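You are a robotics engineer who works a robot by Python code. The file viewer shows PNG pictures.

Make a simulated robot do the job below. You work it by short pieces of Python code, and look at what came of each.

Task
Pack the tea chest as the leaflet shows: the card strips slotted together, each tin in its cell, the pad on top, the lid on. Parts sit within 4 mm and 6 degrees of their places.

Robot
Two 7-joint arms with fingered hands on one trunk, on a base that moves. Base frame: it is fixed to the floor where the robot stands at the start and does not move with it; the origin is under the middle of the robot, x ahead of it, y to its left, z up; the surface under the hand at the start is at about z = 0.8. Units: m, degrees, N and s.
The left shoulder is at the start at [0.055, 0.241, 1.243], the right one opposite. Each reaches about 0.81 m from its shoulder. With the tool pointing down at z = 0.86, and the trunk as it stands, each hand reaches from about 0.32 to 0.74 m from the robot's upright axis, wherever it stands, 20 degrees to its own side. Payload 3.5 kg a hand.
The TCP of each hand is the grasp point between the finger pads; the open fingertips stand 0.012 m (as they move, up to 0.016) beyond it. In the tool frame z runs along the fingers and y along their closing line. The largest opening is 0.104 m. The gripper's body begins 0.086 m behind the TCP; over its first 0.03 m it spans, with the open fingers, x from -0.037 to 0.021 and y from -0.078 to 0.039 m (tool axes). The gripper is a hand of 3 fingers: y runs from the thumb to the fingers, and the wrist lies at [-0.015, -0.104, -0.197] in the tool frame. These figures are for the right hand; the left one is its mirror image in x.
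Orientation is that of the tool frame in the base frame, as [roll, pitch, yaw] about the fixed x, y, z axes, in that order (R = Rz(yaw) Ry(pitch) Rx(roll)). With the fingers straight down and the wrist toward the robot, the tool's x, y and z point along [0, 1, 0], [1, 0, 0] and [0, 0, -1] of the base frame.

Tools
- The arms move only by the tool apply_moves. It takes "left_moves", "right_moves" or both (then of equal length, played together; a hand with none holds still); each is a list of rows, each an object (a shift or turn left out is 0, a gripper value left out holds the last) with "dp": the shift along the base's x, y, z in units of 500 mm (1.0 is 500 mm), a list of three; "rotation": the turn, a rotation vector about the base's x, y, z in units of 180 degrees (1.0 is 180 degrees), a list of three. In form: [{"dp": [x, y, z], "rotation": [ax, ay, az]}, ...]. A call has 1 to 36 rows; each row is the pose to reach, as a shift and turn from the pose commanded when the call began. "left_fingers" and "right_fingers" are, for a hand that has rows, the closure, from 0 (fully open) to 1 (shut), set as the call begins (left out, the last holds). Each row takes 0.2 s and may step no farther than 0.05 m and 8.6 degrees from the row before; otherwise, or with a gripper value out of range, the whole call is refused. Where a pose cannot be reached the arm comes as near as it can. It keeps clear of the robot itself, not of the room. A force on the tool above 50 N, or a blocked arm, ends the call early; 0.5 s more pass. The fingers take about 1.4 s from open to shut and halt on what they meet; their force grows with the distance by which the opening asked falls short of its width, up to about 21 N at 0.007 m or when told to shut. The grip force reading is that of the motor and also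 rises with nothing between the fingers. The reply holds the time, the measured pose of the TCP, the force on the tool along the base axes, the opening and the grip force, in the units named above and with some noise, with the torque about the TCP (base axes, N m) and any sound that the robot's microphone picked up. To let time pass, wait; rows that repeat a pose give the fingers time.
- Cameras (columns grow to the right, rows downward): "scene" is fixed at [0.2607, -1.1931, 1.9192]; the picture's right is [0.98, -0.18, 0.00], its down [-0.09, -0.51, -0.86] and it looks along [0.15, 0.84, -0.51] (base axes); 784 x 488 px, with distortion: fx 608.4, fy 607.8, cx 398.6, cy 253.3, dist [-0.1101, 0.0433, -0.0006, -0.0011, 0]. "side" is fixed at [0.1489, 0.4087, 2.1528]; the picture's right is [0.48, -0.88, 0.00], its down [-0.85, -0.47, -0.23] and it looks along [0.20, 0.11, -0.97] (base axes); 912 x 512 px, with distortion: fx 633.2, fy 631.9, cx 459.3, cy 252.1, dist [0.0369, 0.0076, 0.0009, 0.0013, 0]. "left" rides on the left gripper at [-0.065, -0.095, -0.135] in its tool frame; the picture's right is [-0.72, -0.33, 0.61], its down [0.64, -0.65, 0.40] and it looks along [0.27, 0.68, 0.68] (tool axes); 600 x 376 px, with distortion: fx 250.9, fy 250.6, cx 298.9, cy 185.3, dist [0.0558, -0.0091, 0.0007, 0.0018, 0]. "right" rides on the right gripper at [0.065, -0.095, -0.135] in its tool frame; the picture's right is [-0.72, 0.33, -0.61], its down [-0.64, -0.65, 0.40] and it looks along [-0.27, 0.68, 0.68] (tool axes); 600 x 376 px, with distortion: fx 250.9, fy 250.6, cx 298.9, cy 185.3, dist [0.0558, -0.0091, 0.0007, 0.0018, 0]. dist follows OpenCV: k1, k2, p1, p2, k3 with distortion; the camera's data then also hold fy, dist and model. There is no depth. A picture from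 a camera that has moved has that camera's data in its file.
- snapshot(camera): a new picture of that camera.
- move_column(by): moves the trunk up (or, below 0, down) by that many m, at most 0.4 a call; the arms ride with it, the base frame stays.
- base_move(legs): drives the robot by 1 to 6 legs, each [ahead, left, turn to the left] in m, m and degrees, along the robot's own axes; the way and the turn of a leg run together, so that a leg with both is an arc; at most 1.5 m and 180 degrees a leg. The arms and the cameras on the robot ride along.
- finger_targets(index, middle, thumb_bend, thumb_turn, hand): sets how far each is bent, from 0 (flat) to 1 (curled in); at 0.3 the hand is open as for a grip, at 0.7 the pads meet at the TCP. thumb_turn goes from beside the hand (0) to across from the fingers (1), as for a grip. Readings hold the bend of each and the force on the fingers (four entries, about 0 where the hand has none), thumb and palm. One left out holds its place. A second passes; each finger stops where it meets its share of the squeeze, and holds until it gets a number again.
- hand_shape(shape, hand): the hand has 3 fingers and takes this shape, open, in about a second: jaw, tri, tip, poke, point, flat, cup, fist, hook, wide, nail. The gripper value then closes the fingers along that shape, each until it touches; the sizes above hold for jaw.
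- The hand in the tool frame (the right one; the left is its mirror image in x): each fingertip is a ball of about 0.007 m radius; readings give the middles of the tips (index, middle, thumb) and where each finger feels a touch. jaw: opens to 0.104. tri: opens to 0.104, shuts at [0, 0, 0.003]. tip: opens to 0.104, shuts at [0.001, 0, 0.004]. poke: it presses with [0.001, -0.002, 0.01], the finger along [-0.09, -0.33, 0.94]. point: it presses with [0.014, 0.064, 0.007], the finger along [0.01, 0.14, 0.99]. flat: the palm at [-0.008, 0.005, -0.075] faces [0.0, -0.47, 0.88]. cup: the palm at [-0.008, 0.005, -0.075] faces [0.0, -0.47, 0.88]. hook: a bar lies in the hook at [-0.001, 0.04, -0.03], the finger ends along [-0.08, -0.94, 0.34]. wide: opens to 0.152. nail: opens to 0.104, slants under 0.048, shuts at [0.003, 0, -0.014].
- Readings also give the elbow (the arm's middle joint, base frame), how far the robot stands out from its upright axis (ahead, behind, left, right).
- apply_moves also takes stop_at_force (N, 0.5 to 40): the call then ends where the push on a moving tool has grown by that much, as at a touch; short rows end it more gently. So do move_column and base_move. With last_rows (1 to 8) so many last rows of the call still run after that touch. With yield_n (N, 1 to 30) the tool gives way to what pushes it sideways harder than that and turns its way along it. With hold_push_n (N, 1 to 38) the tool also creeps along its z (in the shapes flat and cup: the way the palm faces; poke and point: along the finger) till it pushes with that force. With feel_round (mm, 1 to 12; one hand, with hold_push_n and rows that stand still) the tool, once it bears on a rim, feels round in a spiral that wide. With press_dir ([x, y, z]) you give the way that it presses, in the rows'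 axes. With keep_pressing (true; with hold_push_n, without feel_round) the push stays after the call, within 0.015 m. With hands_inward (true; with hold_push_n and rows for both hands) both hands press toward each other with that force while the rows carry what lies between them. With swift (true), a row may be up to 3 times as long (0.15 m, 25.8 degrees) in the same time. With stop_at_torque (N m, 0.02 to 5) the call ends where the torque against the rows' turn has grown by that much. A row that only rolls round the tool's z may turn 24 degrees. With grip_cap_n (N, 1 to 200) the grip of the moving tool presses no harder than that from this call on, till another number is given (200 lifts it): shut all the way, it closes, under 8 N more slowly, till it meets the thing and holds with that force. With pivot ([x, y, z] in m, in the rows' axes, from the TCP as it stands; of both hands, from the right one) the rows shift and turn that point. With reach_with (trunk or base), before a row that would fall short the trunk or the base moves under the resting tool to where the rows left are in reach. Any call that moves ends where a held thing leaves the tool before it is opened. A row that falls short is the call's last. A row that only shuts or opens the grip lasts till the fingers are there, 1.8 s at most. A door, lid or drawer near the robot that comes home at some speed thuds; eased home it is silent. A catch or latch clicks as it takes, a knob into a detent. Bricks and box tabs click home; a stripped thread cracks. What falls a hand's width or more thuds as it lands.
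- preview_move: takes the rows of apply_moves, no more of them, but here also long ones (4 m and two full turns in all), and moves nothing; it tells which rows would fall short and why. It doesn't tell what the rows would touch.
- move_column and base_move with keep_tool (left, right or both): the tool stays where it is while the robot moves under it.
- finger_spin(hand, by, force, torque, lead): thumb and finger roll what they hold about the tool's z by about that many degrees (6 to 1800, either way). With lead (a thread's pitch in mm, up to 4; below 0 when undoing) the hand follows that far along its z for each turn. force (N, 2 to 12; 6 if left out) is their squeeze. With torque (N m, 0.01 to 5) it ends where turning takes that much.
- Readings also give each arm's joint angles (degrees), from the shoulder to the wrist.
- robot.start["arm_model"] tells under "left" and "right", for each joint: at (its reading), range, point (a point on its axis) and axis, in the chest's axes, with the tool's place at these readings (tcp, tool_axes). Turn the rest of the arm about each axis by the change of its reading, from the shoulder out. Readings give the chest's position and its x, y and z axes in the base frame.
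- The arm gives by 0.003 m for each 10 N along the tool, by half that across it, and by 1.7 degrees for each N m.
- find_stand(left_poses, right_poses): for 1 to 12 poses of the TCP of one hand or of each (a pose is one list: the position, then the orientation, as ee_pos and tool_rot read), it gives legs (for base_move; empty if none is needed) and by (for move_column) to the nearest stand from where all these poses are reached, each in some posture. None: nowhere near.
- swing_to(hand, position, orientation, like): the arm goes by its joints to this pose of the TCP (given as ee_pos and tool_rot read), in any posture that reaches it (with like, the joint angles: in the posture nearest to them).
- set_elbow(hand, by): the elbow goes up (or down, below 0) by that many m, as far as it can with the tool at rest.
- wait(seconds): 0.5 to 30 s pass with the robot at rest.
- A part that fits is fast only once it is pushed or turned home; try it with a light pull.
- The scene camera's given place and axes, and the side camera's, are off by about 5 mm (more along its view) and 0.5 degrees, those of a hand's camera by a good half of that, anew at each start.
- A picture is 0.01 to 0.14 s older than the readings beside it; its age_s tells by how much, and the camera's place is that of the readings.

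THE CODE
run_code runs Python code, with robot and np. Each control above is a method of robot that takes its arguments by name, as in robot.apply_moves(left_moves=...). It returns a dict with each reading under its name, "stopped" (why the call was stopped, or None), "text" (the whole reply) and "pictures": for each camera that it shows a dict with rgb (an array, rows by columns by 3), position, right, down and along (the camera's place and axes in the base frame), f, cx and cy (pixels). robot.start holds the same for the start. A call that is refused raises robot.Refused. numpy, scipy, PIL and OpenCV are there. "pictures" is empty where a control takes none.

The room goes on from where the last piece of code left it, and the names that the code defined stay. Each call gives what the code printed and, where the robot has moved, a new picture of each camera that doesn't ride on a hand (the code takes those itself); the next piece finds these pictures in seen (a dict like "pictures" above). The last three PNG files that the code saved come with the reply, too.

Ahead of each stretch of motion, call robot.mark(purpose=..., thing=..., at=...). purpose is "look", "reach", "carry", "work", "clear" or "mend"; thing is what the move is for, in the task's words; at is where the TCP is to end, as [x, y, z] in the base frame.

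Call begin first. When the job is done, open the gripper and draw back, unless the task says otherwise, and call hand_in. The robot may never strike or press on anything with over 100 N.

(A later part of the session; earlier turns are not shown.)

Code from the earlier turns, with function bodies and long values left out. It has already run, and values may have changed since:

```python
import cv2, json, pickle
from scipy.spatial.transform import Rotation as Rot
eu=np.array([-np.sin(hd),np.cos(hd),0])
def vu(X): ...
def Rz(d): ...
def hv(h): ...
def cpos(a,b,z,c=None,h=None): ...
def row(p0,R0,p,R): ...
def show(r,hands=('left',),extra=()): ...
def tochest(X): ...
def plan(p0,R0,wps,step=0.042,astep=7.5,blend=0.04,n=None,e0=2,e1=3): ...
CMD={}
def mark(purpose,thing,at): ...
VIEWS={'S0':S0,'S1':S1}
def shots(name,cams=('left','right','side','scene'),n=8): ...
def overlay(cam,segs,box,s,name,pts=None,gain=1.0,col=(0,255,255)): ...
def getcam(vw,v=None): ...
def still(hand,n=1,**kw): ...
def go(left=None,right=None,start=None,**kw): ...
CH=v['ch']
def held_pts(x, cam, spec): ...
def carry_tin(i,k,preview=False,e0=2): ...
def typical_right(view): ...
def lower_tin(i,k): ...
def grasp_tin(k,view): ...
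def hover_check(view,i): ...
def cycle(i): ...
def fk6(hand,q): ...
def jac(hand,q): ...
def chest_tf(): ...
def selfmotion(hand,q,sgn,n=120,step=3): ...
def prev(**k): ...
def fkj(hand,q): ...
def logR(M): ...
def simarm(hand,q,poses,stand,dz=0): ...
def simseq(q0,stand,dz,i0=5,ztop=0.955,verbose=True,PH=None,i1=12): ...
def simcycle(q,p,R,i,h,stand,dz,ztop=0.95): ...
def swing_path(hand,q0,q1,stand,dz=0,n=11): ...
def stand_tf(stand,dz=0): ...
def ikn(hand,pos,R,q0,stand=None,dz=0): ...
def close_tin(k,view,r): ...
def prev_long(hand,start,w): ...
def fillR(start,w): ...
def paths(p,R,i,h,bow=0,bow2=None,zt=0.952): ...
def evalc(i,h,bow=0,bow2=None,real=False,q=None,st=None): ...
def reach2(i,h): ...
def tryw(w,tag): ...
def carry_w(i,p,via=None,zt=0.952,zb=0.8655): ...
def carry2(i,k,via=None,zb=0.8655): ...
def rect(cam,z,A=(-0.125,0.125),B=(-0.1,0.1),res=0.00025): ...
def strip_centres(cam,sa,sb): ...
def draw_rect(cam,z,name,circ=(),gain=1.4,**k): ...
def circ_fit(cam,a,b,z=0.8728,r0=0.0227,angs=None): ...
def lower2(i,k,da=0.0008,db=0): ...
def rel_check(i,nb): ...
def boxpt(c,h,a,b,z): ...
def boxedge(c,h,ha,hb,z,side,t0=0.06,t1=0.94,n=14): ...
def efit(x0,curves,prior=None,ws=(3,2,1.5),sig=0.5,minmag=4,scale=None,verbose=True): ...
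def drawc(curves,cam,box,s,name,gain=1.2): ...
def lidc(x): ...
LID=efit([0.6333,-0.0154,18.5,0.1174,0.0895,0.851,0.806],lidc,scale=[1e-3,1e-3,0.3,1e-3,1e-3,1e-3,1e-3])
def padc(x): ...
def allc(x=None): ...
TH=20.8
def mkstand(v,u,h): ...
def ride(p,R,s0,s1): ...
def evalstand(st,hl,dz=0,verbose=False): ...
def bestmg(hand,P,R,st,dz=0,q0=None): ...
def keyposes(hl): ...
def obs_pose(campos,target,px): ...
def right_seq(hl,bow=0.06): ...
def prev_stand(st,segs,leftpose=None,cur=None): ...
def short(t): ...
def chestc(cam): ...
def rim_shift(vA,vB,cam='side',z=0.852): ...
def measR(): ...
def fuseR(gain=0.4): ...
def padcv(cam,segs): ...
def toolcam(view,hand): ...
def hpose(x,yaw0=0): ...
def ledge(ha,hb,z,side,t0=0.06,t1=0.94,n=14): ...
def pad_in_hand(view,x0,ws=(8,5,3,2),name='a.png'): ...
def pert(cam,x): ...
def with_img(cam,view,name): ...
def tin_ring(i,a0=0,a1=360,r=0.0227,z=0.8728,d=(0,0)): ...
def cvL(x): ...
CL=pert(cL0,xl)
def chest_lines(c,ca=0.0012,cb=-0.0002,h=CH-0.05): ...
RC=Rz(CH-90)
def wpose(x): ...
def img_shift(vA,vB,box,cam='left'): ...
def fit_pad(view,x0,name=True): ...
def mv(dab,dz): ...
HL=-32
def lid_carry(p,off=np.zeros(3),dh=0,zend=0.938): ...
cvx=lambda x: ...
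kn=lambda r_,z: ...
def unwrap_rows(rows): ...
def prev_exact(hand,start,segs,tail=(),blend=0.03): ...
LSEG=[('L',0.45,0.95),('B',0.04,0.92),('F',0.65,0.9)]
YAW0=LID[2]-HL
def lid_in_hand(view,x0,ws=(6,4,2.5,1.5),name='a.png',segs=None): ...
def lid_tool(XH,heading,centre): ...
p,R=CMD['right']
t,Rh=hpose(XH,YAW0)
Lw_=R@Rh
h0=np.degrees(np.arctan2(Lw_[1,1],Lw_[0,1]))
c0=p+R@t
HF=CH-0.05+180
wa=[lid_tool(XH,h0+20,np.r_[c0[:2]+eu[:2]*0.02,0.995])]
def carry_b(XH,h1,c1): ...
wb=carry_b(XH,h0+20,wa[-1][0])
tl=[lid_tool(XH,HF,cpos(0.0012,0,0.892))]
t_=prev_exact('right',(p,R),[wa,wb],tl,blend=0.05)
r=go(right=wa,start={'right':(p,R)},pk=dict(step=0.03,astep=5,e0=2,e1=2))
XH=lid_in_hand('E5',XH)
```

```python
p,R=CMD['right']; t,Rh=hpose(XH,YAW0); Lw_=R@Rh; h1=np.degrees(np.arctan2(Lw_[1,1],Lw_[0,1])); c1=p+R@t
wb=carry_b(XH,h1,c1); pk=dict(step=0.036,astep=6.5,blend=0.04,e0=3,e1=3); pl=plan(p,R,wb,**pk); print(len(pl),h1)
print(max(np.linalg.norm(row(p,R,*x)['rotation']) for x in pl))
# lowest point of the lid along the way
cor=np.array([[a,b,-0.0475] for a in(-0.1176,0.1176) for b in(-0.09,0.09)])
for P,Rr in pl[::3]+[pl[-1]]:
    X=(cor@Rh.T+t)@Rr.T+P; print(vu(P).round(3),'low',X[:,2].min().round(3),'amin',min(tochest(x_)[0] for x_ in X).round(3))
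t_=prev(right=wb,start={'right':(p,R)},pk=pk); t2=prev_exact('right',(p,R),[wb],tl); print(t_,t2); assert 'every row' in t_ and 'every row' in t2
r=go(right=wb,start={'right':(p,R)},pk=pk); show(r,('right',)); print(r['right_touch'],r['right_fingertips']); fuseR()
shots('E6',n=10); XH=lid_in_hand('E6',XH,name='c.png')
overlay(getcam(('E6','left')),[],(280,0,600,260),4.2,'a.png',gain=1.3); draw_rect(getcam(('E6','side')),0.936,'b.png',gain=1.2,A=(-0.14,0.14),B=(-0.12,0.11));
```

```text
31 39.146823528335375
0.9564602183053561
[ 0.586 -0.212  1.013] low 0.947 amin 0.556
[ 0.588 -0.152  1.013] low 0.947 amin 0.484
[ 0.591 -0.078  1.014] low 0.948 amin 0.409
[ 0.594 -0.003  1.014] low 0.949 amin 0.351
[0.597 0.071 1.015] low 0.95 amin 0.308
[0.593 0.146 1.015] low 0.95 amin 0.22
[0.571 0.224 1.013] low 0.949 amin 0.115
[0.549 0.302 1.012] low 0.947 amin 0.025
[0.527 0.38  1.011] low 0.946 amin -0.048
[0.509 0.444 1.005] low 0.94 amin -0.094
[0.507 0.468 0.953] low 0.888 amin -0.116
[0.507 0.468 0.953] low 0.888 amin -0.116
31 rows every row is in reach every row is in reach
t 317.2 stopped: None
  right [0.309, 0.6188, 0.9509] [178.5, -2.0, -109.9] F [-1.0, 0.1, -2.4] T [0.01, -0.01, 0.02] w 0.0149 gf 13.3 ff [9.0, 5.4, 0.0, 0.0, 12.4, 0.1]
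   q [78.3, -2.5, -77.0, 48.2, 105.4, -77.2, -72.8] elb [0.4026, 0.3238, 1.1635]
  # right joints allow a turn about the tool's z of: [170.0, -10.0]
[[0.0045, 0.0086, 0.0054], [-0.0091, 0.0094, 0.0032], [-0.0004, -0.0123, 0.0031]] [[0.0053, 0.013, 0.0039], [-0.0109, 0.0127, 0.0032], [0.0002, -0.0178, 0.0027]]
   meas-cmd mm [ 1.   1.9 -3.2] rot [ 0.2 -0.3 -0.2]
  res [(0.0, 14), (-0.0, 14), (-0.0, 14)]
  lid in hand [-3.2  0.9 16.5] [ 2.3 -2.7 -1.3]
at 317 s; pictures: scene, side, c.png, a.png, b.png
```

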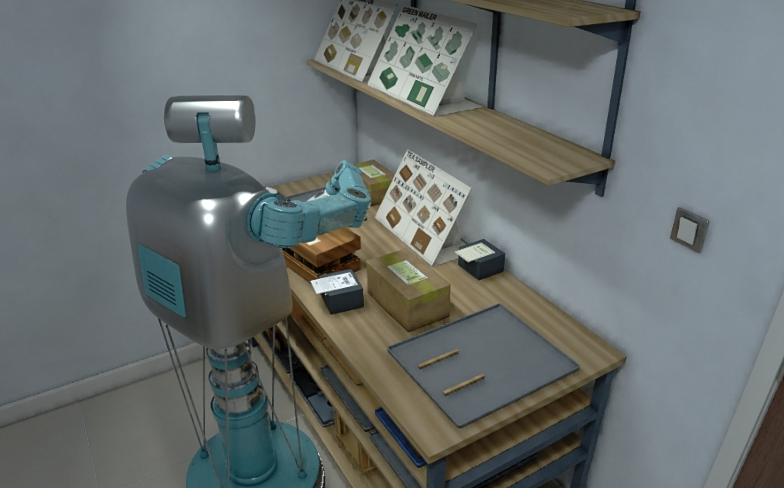

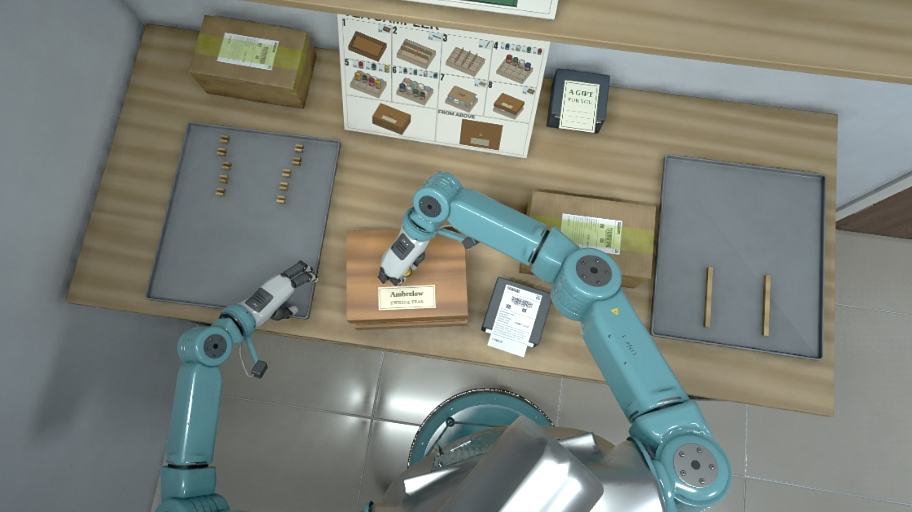

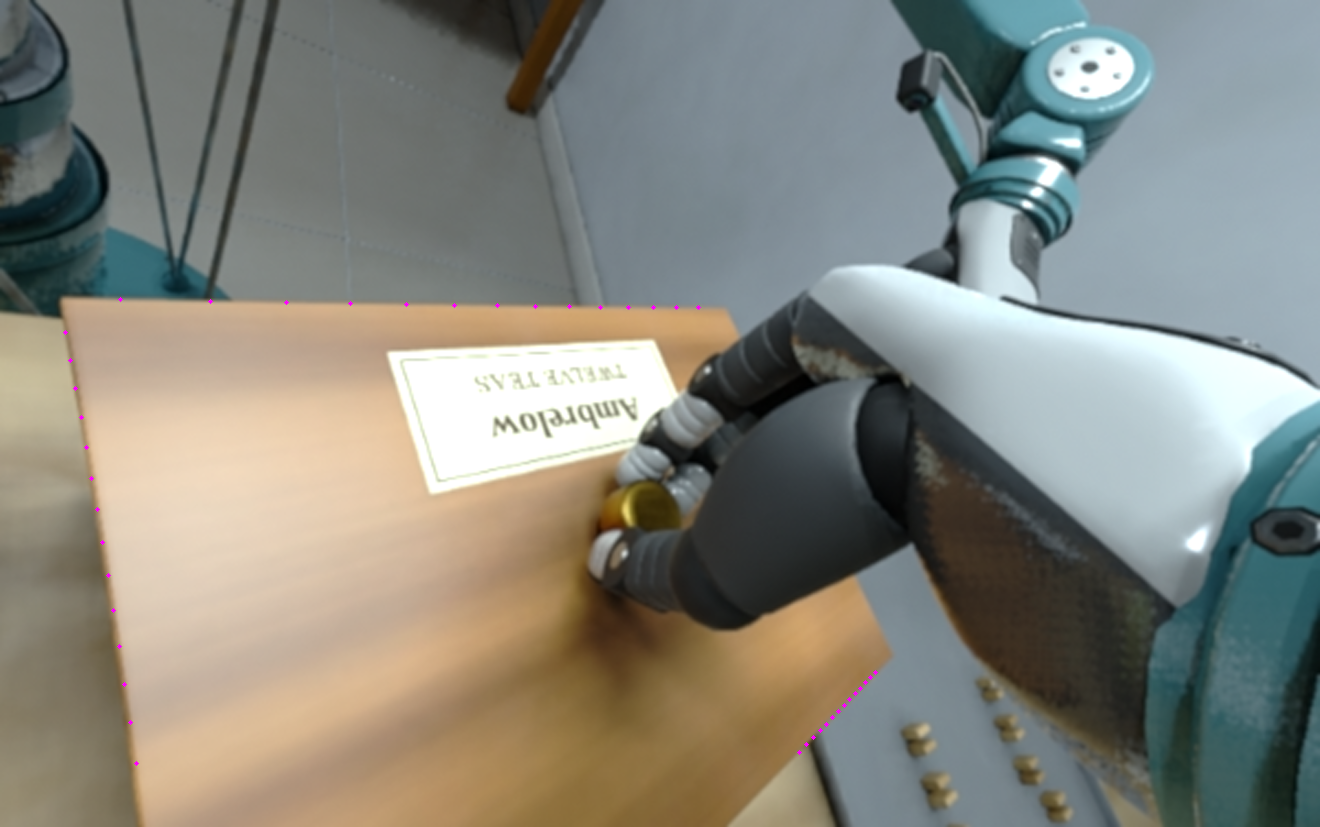

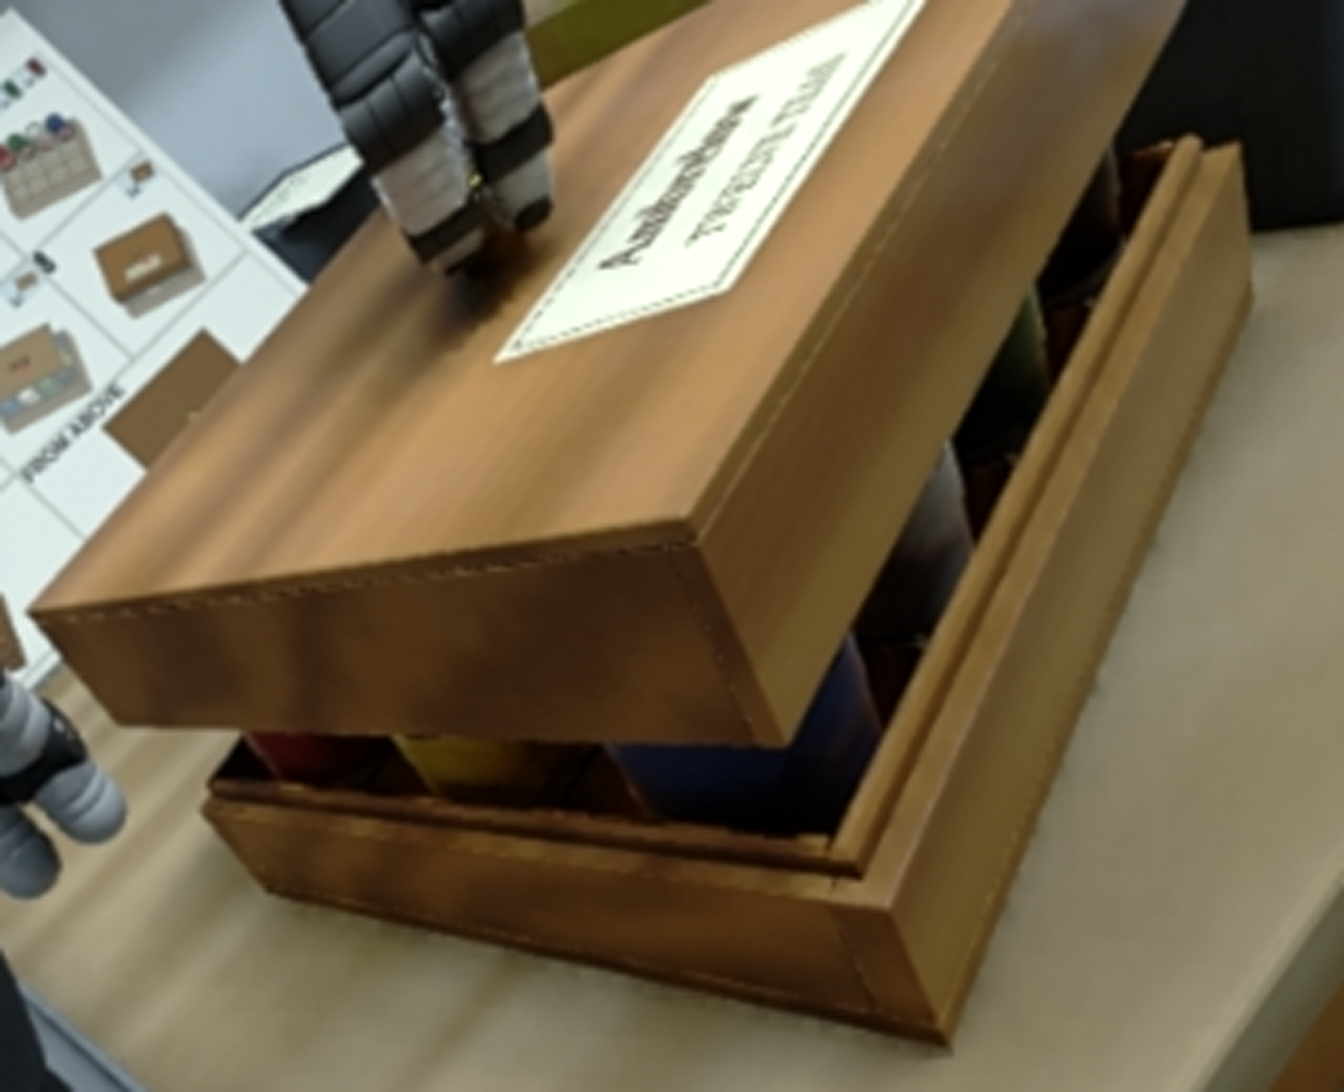

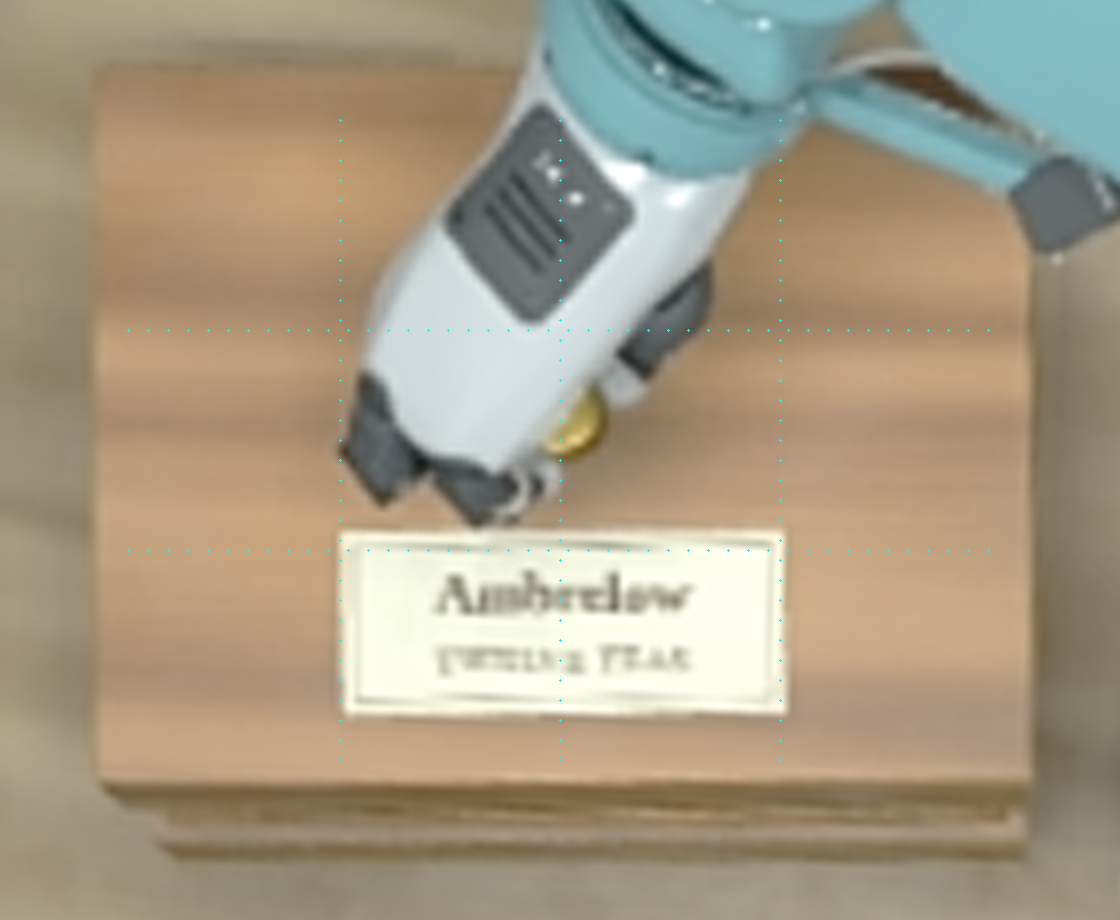

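```python
print(img_shift('D0','E6',(270,40,330,85)),img_shift('E1','E6',(270,40,330,85)))
def vedge(a,b,z0,z1,n=8): return np.c_[np.full(n,a),np.full(n,b),np.linspace(z0,z1,n)]
cR0=getcam(('D0','right'))
def cvR(x):
    c_=pert(cR0,x); return [(c_,tin_ring(i,150,310)) for i in range(12)]
xr=efit(np.zeros(6),cvR,prior=lambda x:np.r_[x[:3]/0.0015,x[3:]/0.25],ws=(3,2,1.5),scale=[1e-3]*3+[0.2]*3); print((xr[:3]*1000).round(1),xr[3:].round(2)); CR0=pert(cR0,xr)
cS1=getcam(('F1','side'))
def chestcv(x):
    t,Rw=wpose(np.r_[x[:2],0,0,0,x[2]]); ha,hb,zt,zb=x[3:7]; T=lambda P:P@Rw.T+t
    return [(CL,T(ledge(ha,hb,zt,'L'))),(CL,T(ledge(ha,hb,zt,'F'))),(CL,T(ledge(ha,hb,zb,'L'))),(CL,T(ledge(ha,hb,zb,'F'))),
            (CL,T(vedge(-ha,hb,0.812,0.843))),(CL,T(vedge(-ha,-hb,0.812,0.843))),(CL,T(vedge(ha,-hb,0.816,0.843))),
            (CR0,T(vedge(ha,-hb,0.822,0.843))),(CR0,T(vedge(ha,hb,0.812,0.843))),(CR0,T(vedge(-ha,hb,0.812,0.843))),(CR0,T(ledge(ha,hb,zb,'R',0.15,0.95))),(CR0,T(ledge(ha,hb,zb,'B'))),
            (cS1,T(ledge(ha,hb,zb,'F',n=20))),(cS1,T(ledge(ha,hb,zb,'R',n=20)))]
XC=efit([0.0012,-0.0003,-0.1,0.1176,0.0898,0.8472,0.8045],chestcv,ws=(2.5,2,1.5),scale=[1e-3,1e-3,0.2]+[1e-3]*4,minmag=2.5); print((XC[:2]*1000).round(2),XC[2].round(2),XC[3:].round(4))
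drawc(chestcv(XC),CL,(320,20,600,250),5,'a.png',gain=1.5); drawc(chestcv(XC),CR0,(65,65,290,230),6,'b.png',gain=1.5);
```

```text
(array([ 0.1 , -0.09], dtype=float32), 0.988) (array([-0.02, -0.07], dtype=float32), 0.998)
  res [(0.4, 16), (-0.2, 16), (-0.1, 16), (0.2, 16), (-0.2, 16), (-0.2, 12), (-0.1, 16), (-0.1, 16), (0.2, 16), (-0.3, 16), (0.3, 13), (0.1, 15)]
[ 3.5 -0.7  2.5] [-0.08  0.12  0.04]
  res [(-0.0, 14), (-0.0, 14), (0.1, 14), (0.2, 14), (-0.0, 8), (-0.0, 8), (-0.0, 8), (0.1, 8), (0.1, 7), (0.2, 8), (-0.0, 14), (0.1, 14), (0.0, 20), (0.1, 19)]
[1.   0.05] 0.14 [0.1176 0.0902 0.8461 0.803 ]
at 317 s; pictures: a.png, b.png
```

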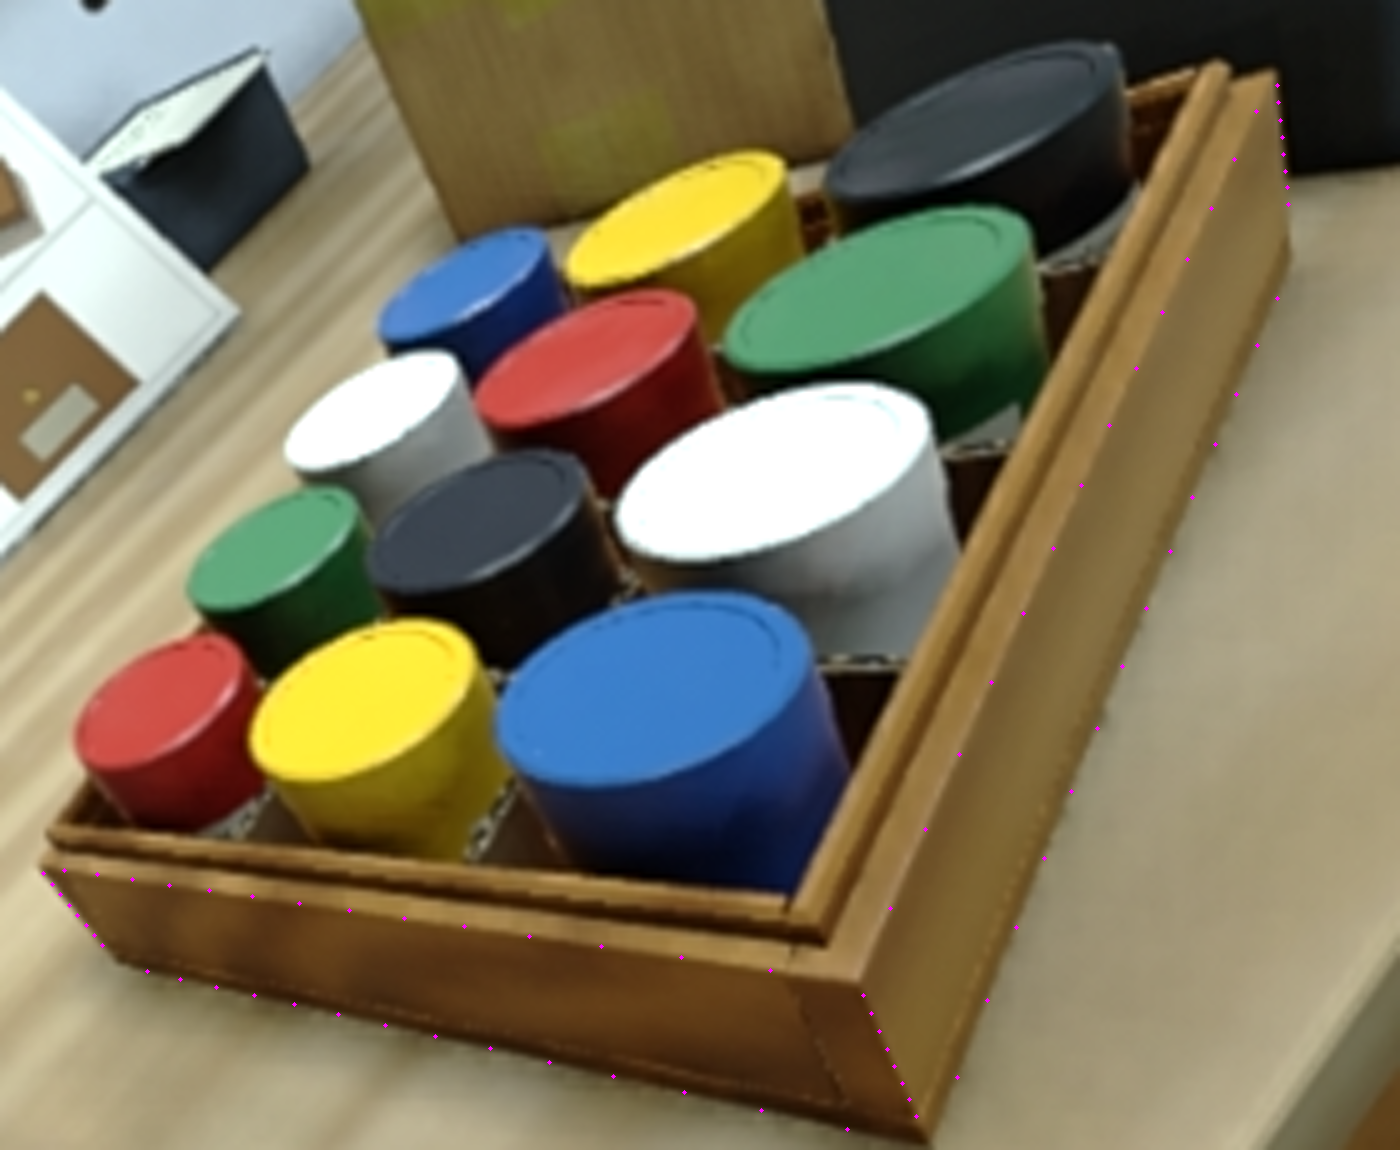

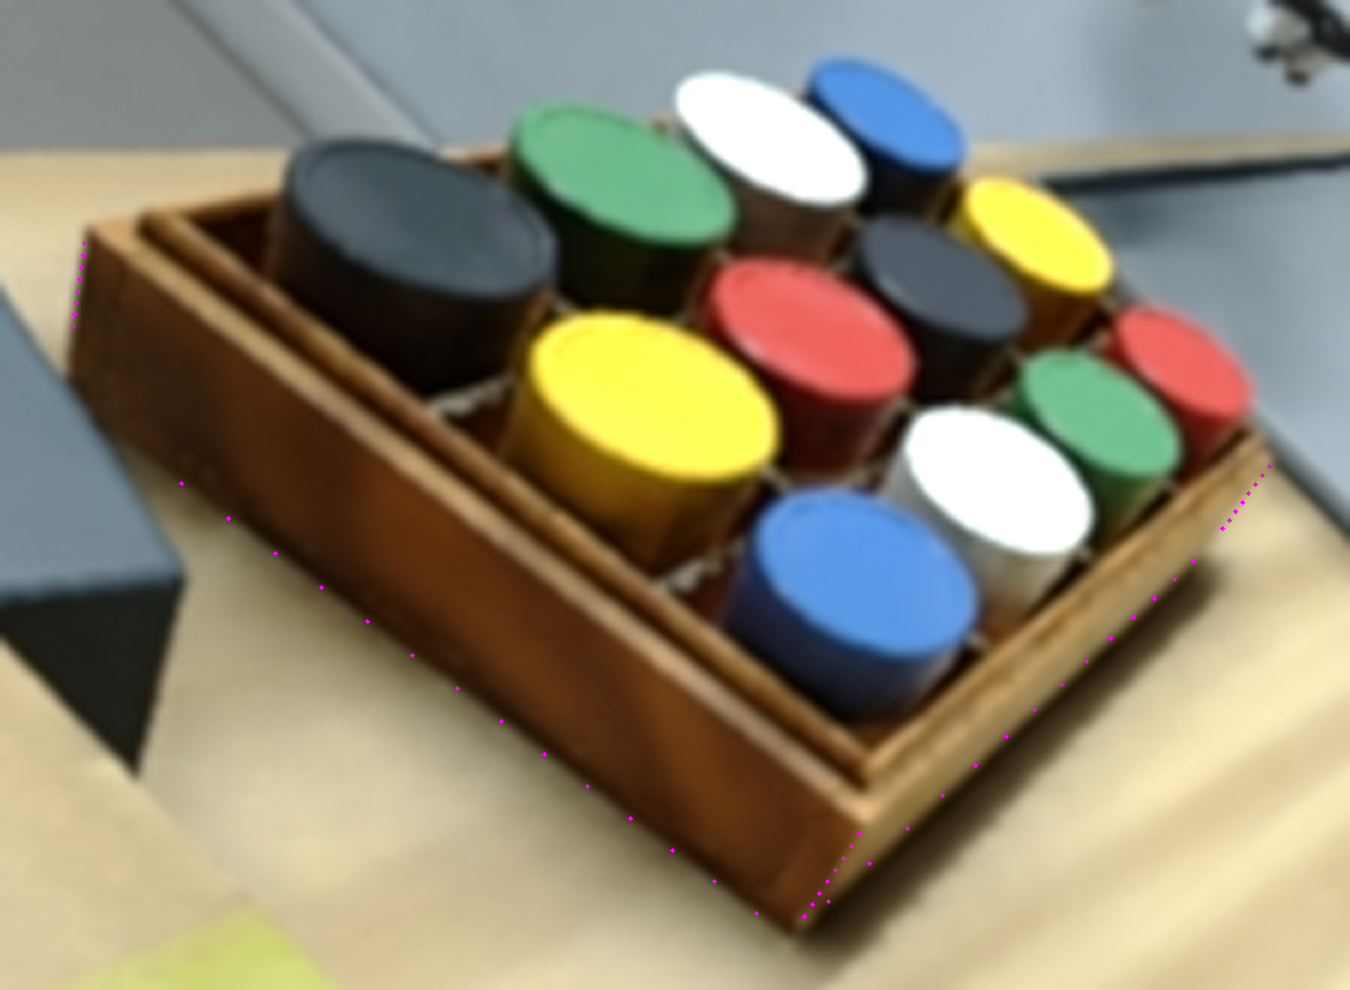

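```python
def fit_lid(view,x0,H=None,ws=(5,3,2,1.5),bottom=True,sseg=(('L',0.05,0.95),('B',0.03,0.42),('R',0.05,0.68),('F',0.05,0.95))):
    s_=getcam((view,'side')); l_=with_img(CL,view,'left'); ha,hb=0.1176,0.090
    def cv(x):
        t,Rw=wpose(x); T=lambda P:P@Rw.T+t; h=x[6] if H is None else H
        o=[(s_,T(ledge(ha,hb,0,*a,n=18))) for a in sseg]
        o+=[(l_,T(ledge(ha,hb,0,'B',0.03,0.45))),(l_,T(ledge(ha,hb,0,'L'))),(l_,T(vedge(-ha,hb,-0.004,-h+0.004))),(l_,T(vedge(-ha,-hb,-0.005,-h+0.004))),(l_,T(vedge(ha,-hb,-0.004,-h+0.004)))]
        if bottom: o+=[(l_,T(ledge(ha,hb,-h,'L'))),(l_,T(ledge(ha,hb,-h,'F')))]
        return o
    x=efit(x0,cv,ws=ws,scale=([1e-3]*3+[0.3]*3+[1e-3])[:len(x0)],minmag=3); h=x[6] if H is None else H
    t,Rw=wpose(x); bc=np.array([tochest(t+Rw@np.array([a,b,-h])) for a,b in((-ha,-hb),(ha,-hb),(ha,hb),(-ha,hb))])
    print('  lid top',((x[:2]-XC[:2])*1000).round(2),x[2].round(4),'tilt',x[3:5].round(2),'yaw',(x[5]-XC[2]).round(2),'H',round(h,4),'| rim middle',((bc.mean(0)[:2]-XC[:2])*1000).round(2),'rim over wall mm',((bc[:,2]-XC[5])*1000).round(1))
    drawc(cv(x),l_,(280,0,600,260),4.2,'a.png',gain=1.4); drawc(cv(x),s_,(335,215,485,340),7,'b.png'); return x
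XLd=fit_lid('E6',[0.001,0.003,0.9335,0,0,0.4,0.043])
```

```text
res [(-0.3, 18), (-0.1, 16), (0.4, 18), (0.2, 18), (0.0, 14), (0.0, 14), (0.0, 8), (0.1, 8), None, (-0.1, 14), (-0.1, 14)]
  lid top [-0.36  4.51] 0.9329 tilt [-0.49  0.54] yaw 0.12 H 0.0473 | rim middle [-0.8  4.1] rim over wall mm [41.5 39.3 37.7 40. ]
at 317 s; pictures: a.png, b.png
```

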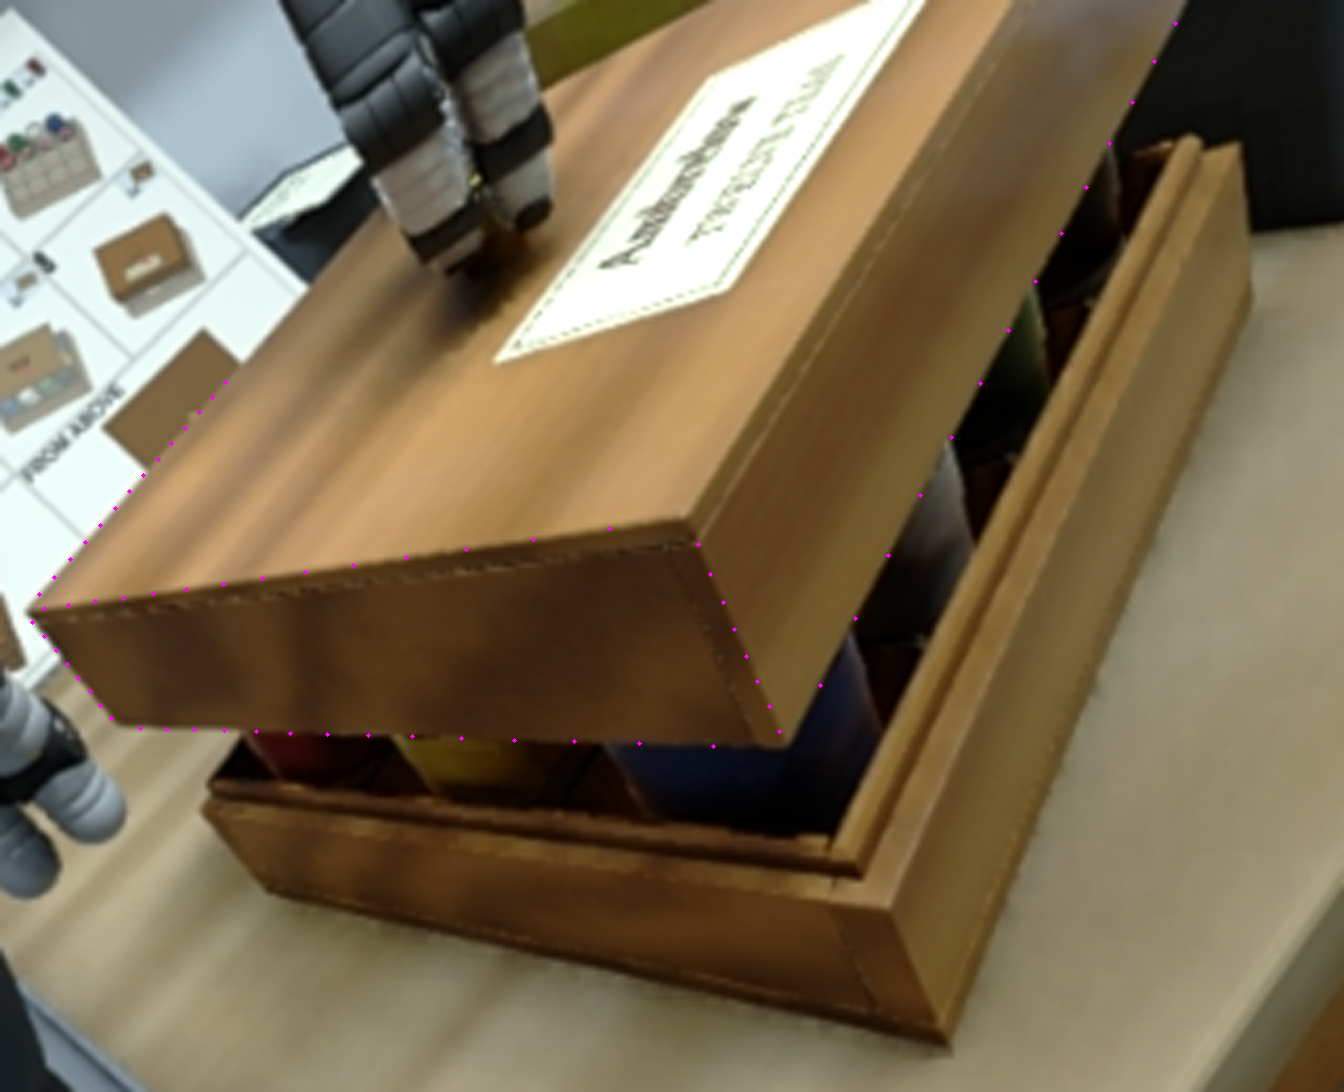

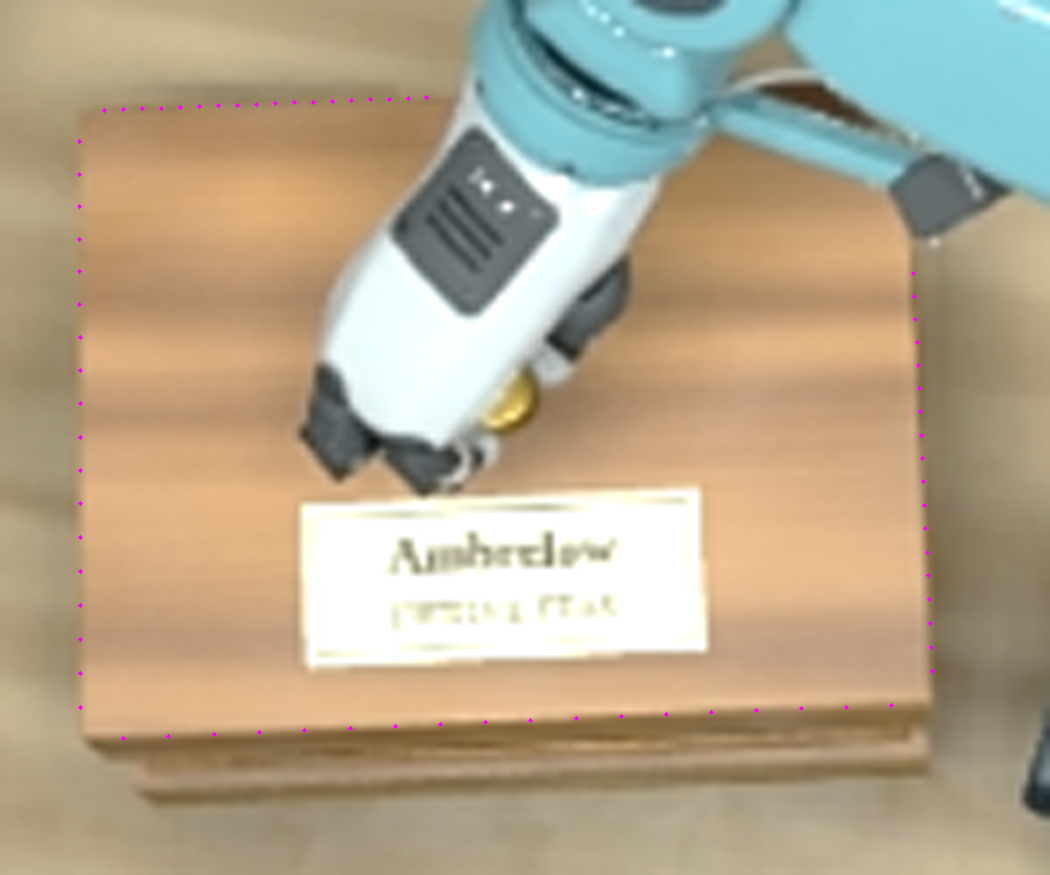

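```python
HLID=0.0473
def lid_corr(X,gain=1.0,rgain=1.0):
    p,R=CMD['right']; t,Rw=wpose(X); rim=t+Rw@np.array([0,0,-HLID])
    dR=Rot.from_rotvec(RC@(np.array([-X[3],-X[4],XC[2]-X[5]])*rgain),degrees=True).as_matrix(); d=(XC[:2]-tochest(rim)[:2])*gain
    return lambda h:(rim+dR@(p-rim)+RC@np.r_[d,XC[5]+h-rim[2]],dR@R)
f=lid_corr(XLd,0.85,0.9); p,R=CMD['right']
w=[f(0.032),f(0.0105)]; pk=dict(step=0.006,astep=1.0,blend=0.002,e0=1,e1=2); print(prev(right=w,start={'right':(p,R)},pk=pk))
mark('carry','lid',f(0)[0])
r=go(right=w,start={'right':(p,R)},pk=pk,stop_at_force=2.5); show(r,('right',)); m,Rm=measR(); print('meas-cmd',(RC.T@(m-CMD['right'][0])*1000).round(1))
shots('E7',('left','side','right'),n=10); XLd=fit_lid('E7',[0.001,0.0,0.904,0,0,0.14],H=HLID)
```

```text
7 rows every row is in reach
t 318.9 stopped: None
  right [0.3038, 0.6153, 0.9232] [179.1, -1.9, -110.0] F [0.0, 0.6, -2.7] T [-0.01, 0.01, 0.01] w 0.0149 gf 13.8 ff [9.0, 3.9, 0.1, 0.0, 11.2, 0.0]
   q [77.2, -2.3, -81.9, 48.4, 107.6, -73.2, -74.1] elb [0.3971, 0.3209, 1.1565]
  # right joints allow a turn about the tool's z of: [170.0, -10.0]
meas-cmd [-0.6 -1.8  0.3]
  res [(-0.5, 18), (-0.2, 18), (0.3, 18), (0.1, 18), (0.1, 11), (-0.1, 14), (0.0, 8), (0.1, 8), (0.0, 3), (0.2, 14), (-0.0, 14)]
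  lid top [-0.26 -2.34] 0.9063 tilt [-0.36 -0.14] yaw -1.74 H 0.0473 | rim middle [-0.15 -2.64] rim over wall mm [13.2 13.8 12.7 12.1]
at 319 s; pictures: scene, side, a.png, b.png
```

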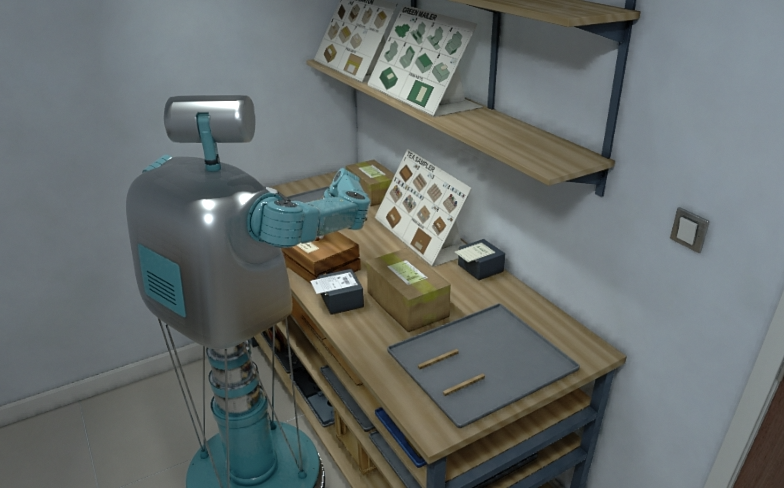

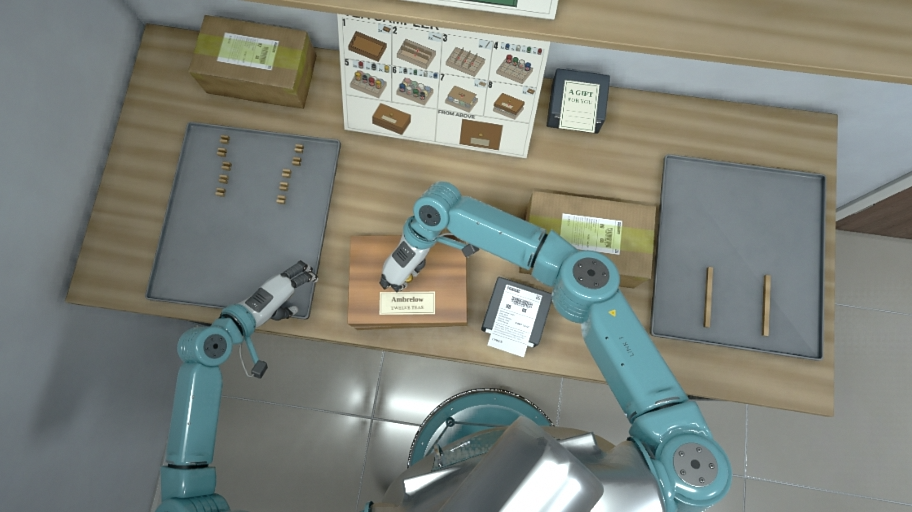

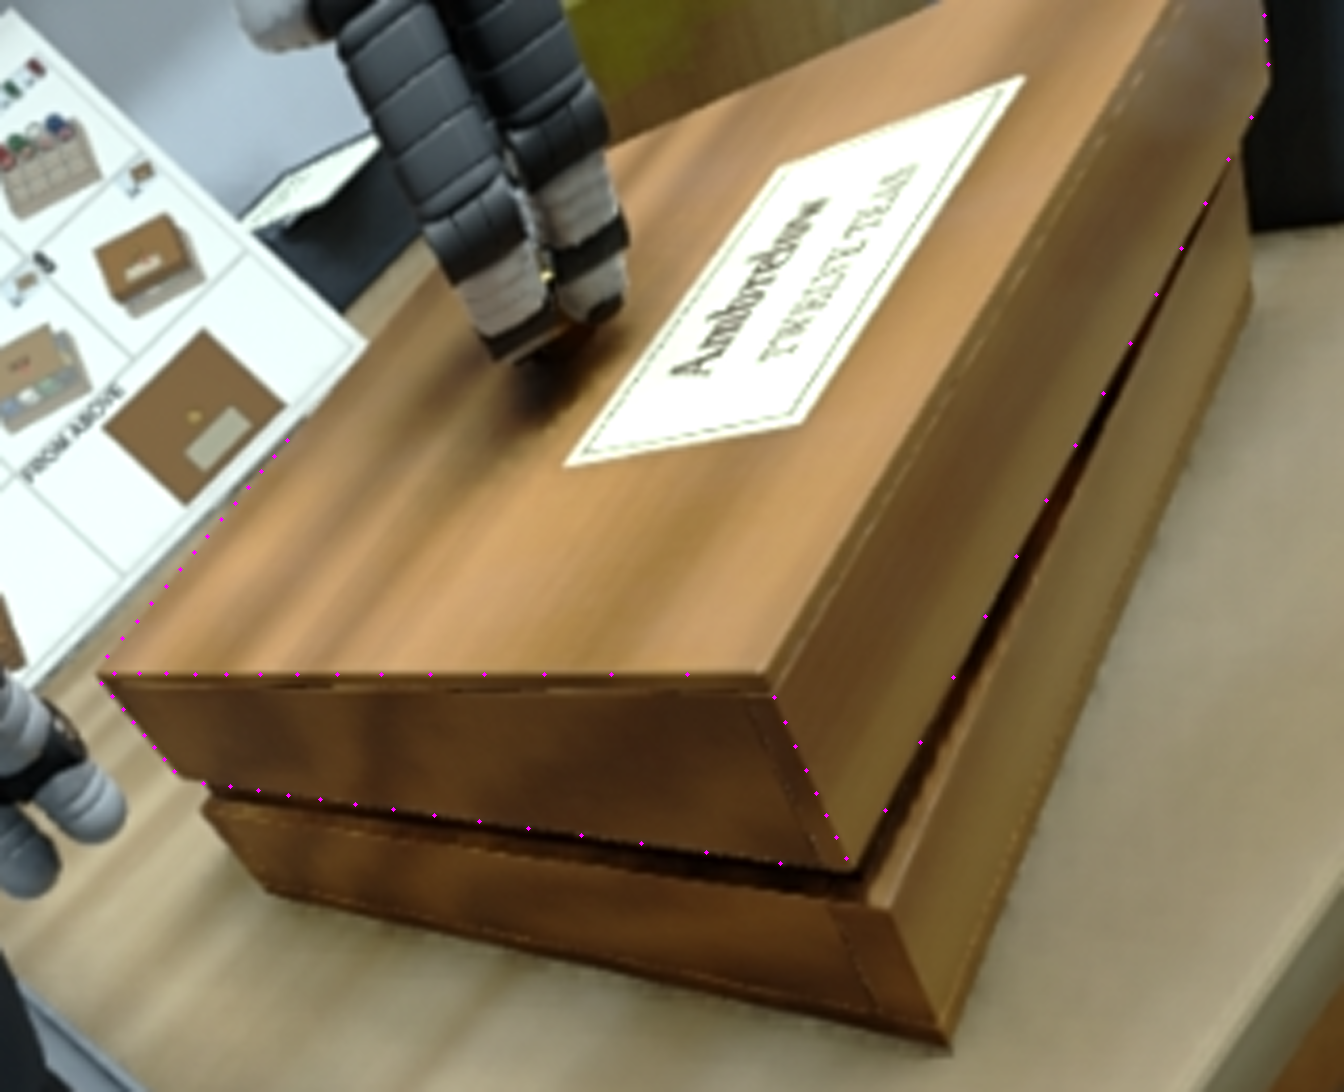

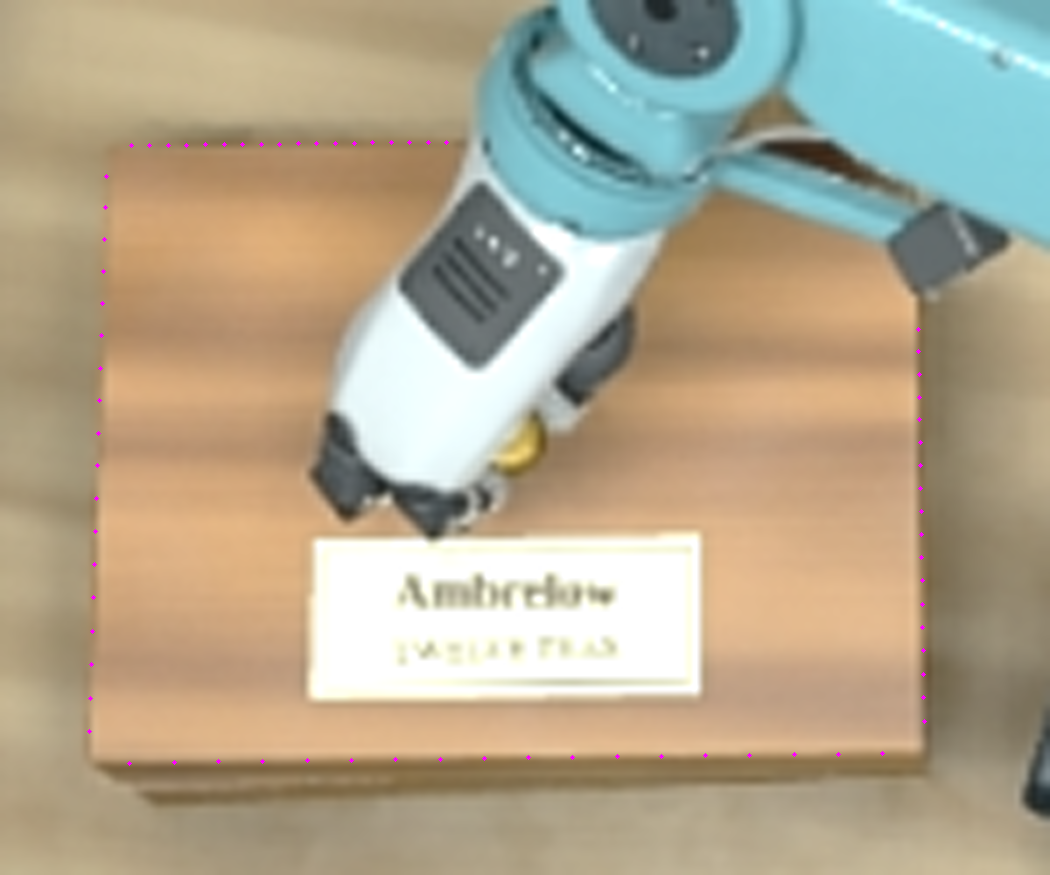

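```python
print(r['right_touch'],r['right_fingertips'],r['right_bend'])
XH7=lid_in_hand('E7',XH,name='c.png')
print(img_shift('E6','E7',(470,170,560,250)))   # chest walls in the left camera
for v_ in('E4','E5','E6','E7'):
    A,B=[VIEWS[v]['right']['rgbf'][150:230,170:280].mean(2).astype(np.float32) for v in('E4',v_)]
    M=np.eye(2,3,dtype=np.float32); cc,M=cv2.findTransformECC(A,B,M,cv2.MOTION_EUCLIDEAN,(3,100,1e-6),None,3); print(v_,M[:,2].round(2),np.degrees(M[1,0]).round(2),round(cc,3))
shots('E7b',('left','side','right'),n=10); _=fit_lid('E7b',XLd,H=HLID,ws=(2,1.5))
```

```text
[[0.0035, 0.0089, 0.0052], [-0.0091, 0.0085, 0.0034], [0.0003, -0.0132, 0.0026]] [[0.0053, 0.013, 0.0039], [-0.0109, 0.0127, 0.0032], [0.0012, -0.018, 0.003]] [0.65, 0.66, 0.63, 1.0]
  res [(0.1, 14), (0.0, 14), (-0.1, 14)]
  lid in hand [-3.1  0.7 16.3] [ 2.4 -2.3  0.5]
(array([0.33, 1.58], dtype=float32), 0.849)
E4 [-0. -0.] -0.0 1.0
E5 [ 0.58 -0.23] 0.39 0.907
E6 [-0.28  1.25] 0.04 0.903
E7 [ 2.69 -2.23] 2.15 0.901
  res [(-0.5, 18), (-0.2, 18), (0.3, 18), (0.1, 18), (0.1, 11), (-0.1, 14), (0.0, 8), (0.1, 8), (0.0, 3), (0.2, 14), (-0.0, 14)]
  lid top [-0.26 -2.34] 0.9063 tilt [-0.36 -0.14] yaw -1.74 H 0.0473 | rim middle [-0.16 -2.64] rim over wall mm [13.2 13.8 12.7 12.1]
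at 319 s; pictures: c.png, a.png, b.png
```

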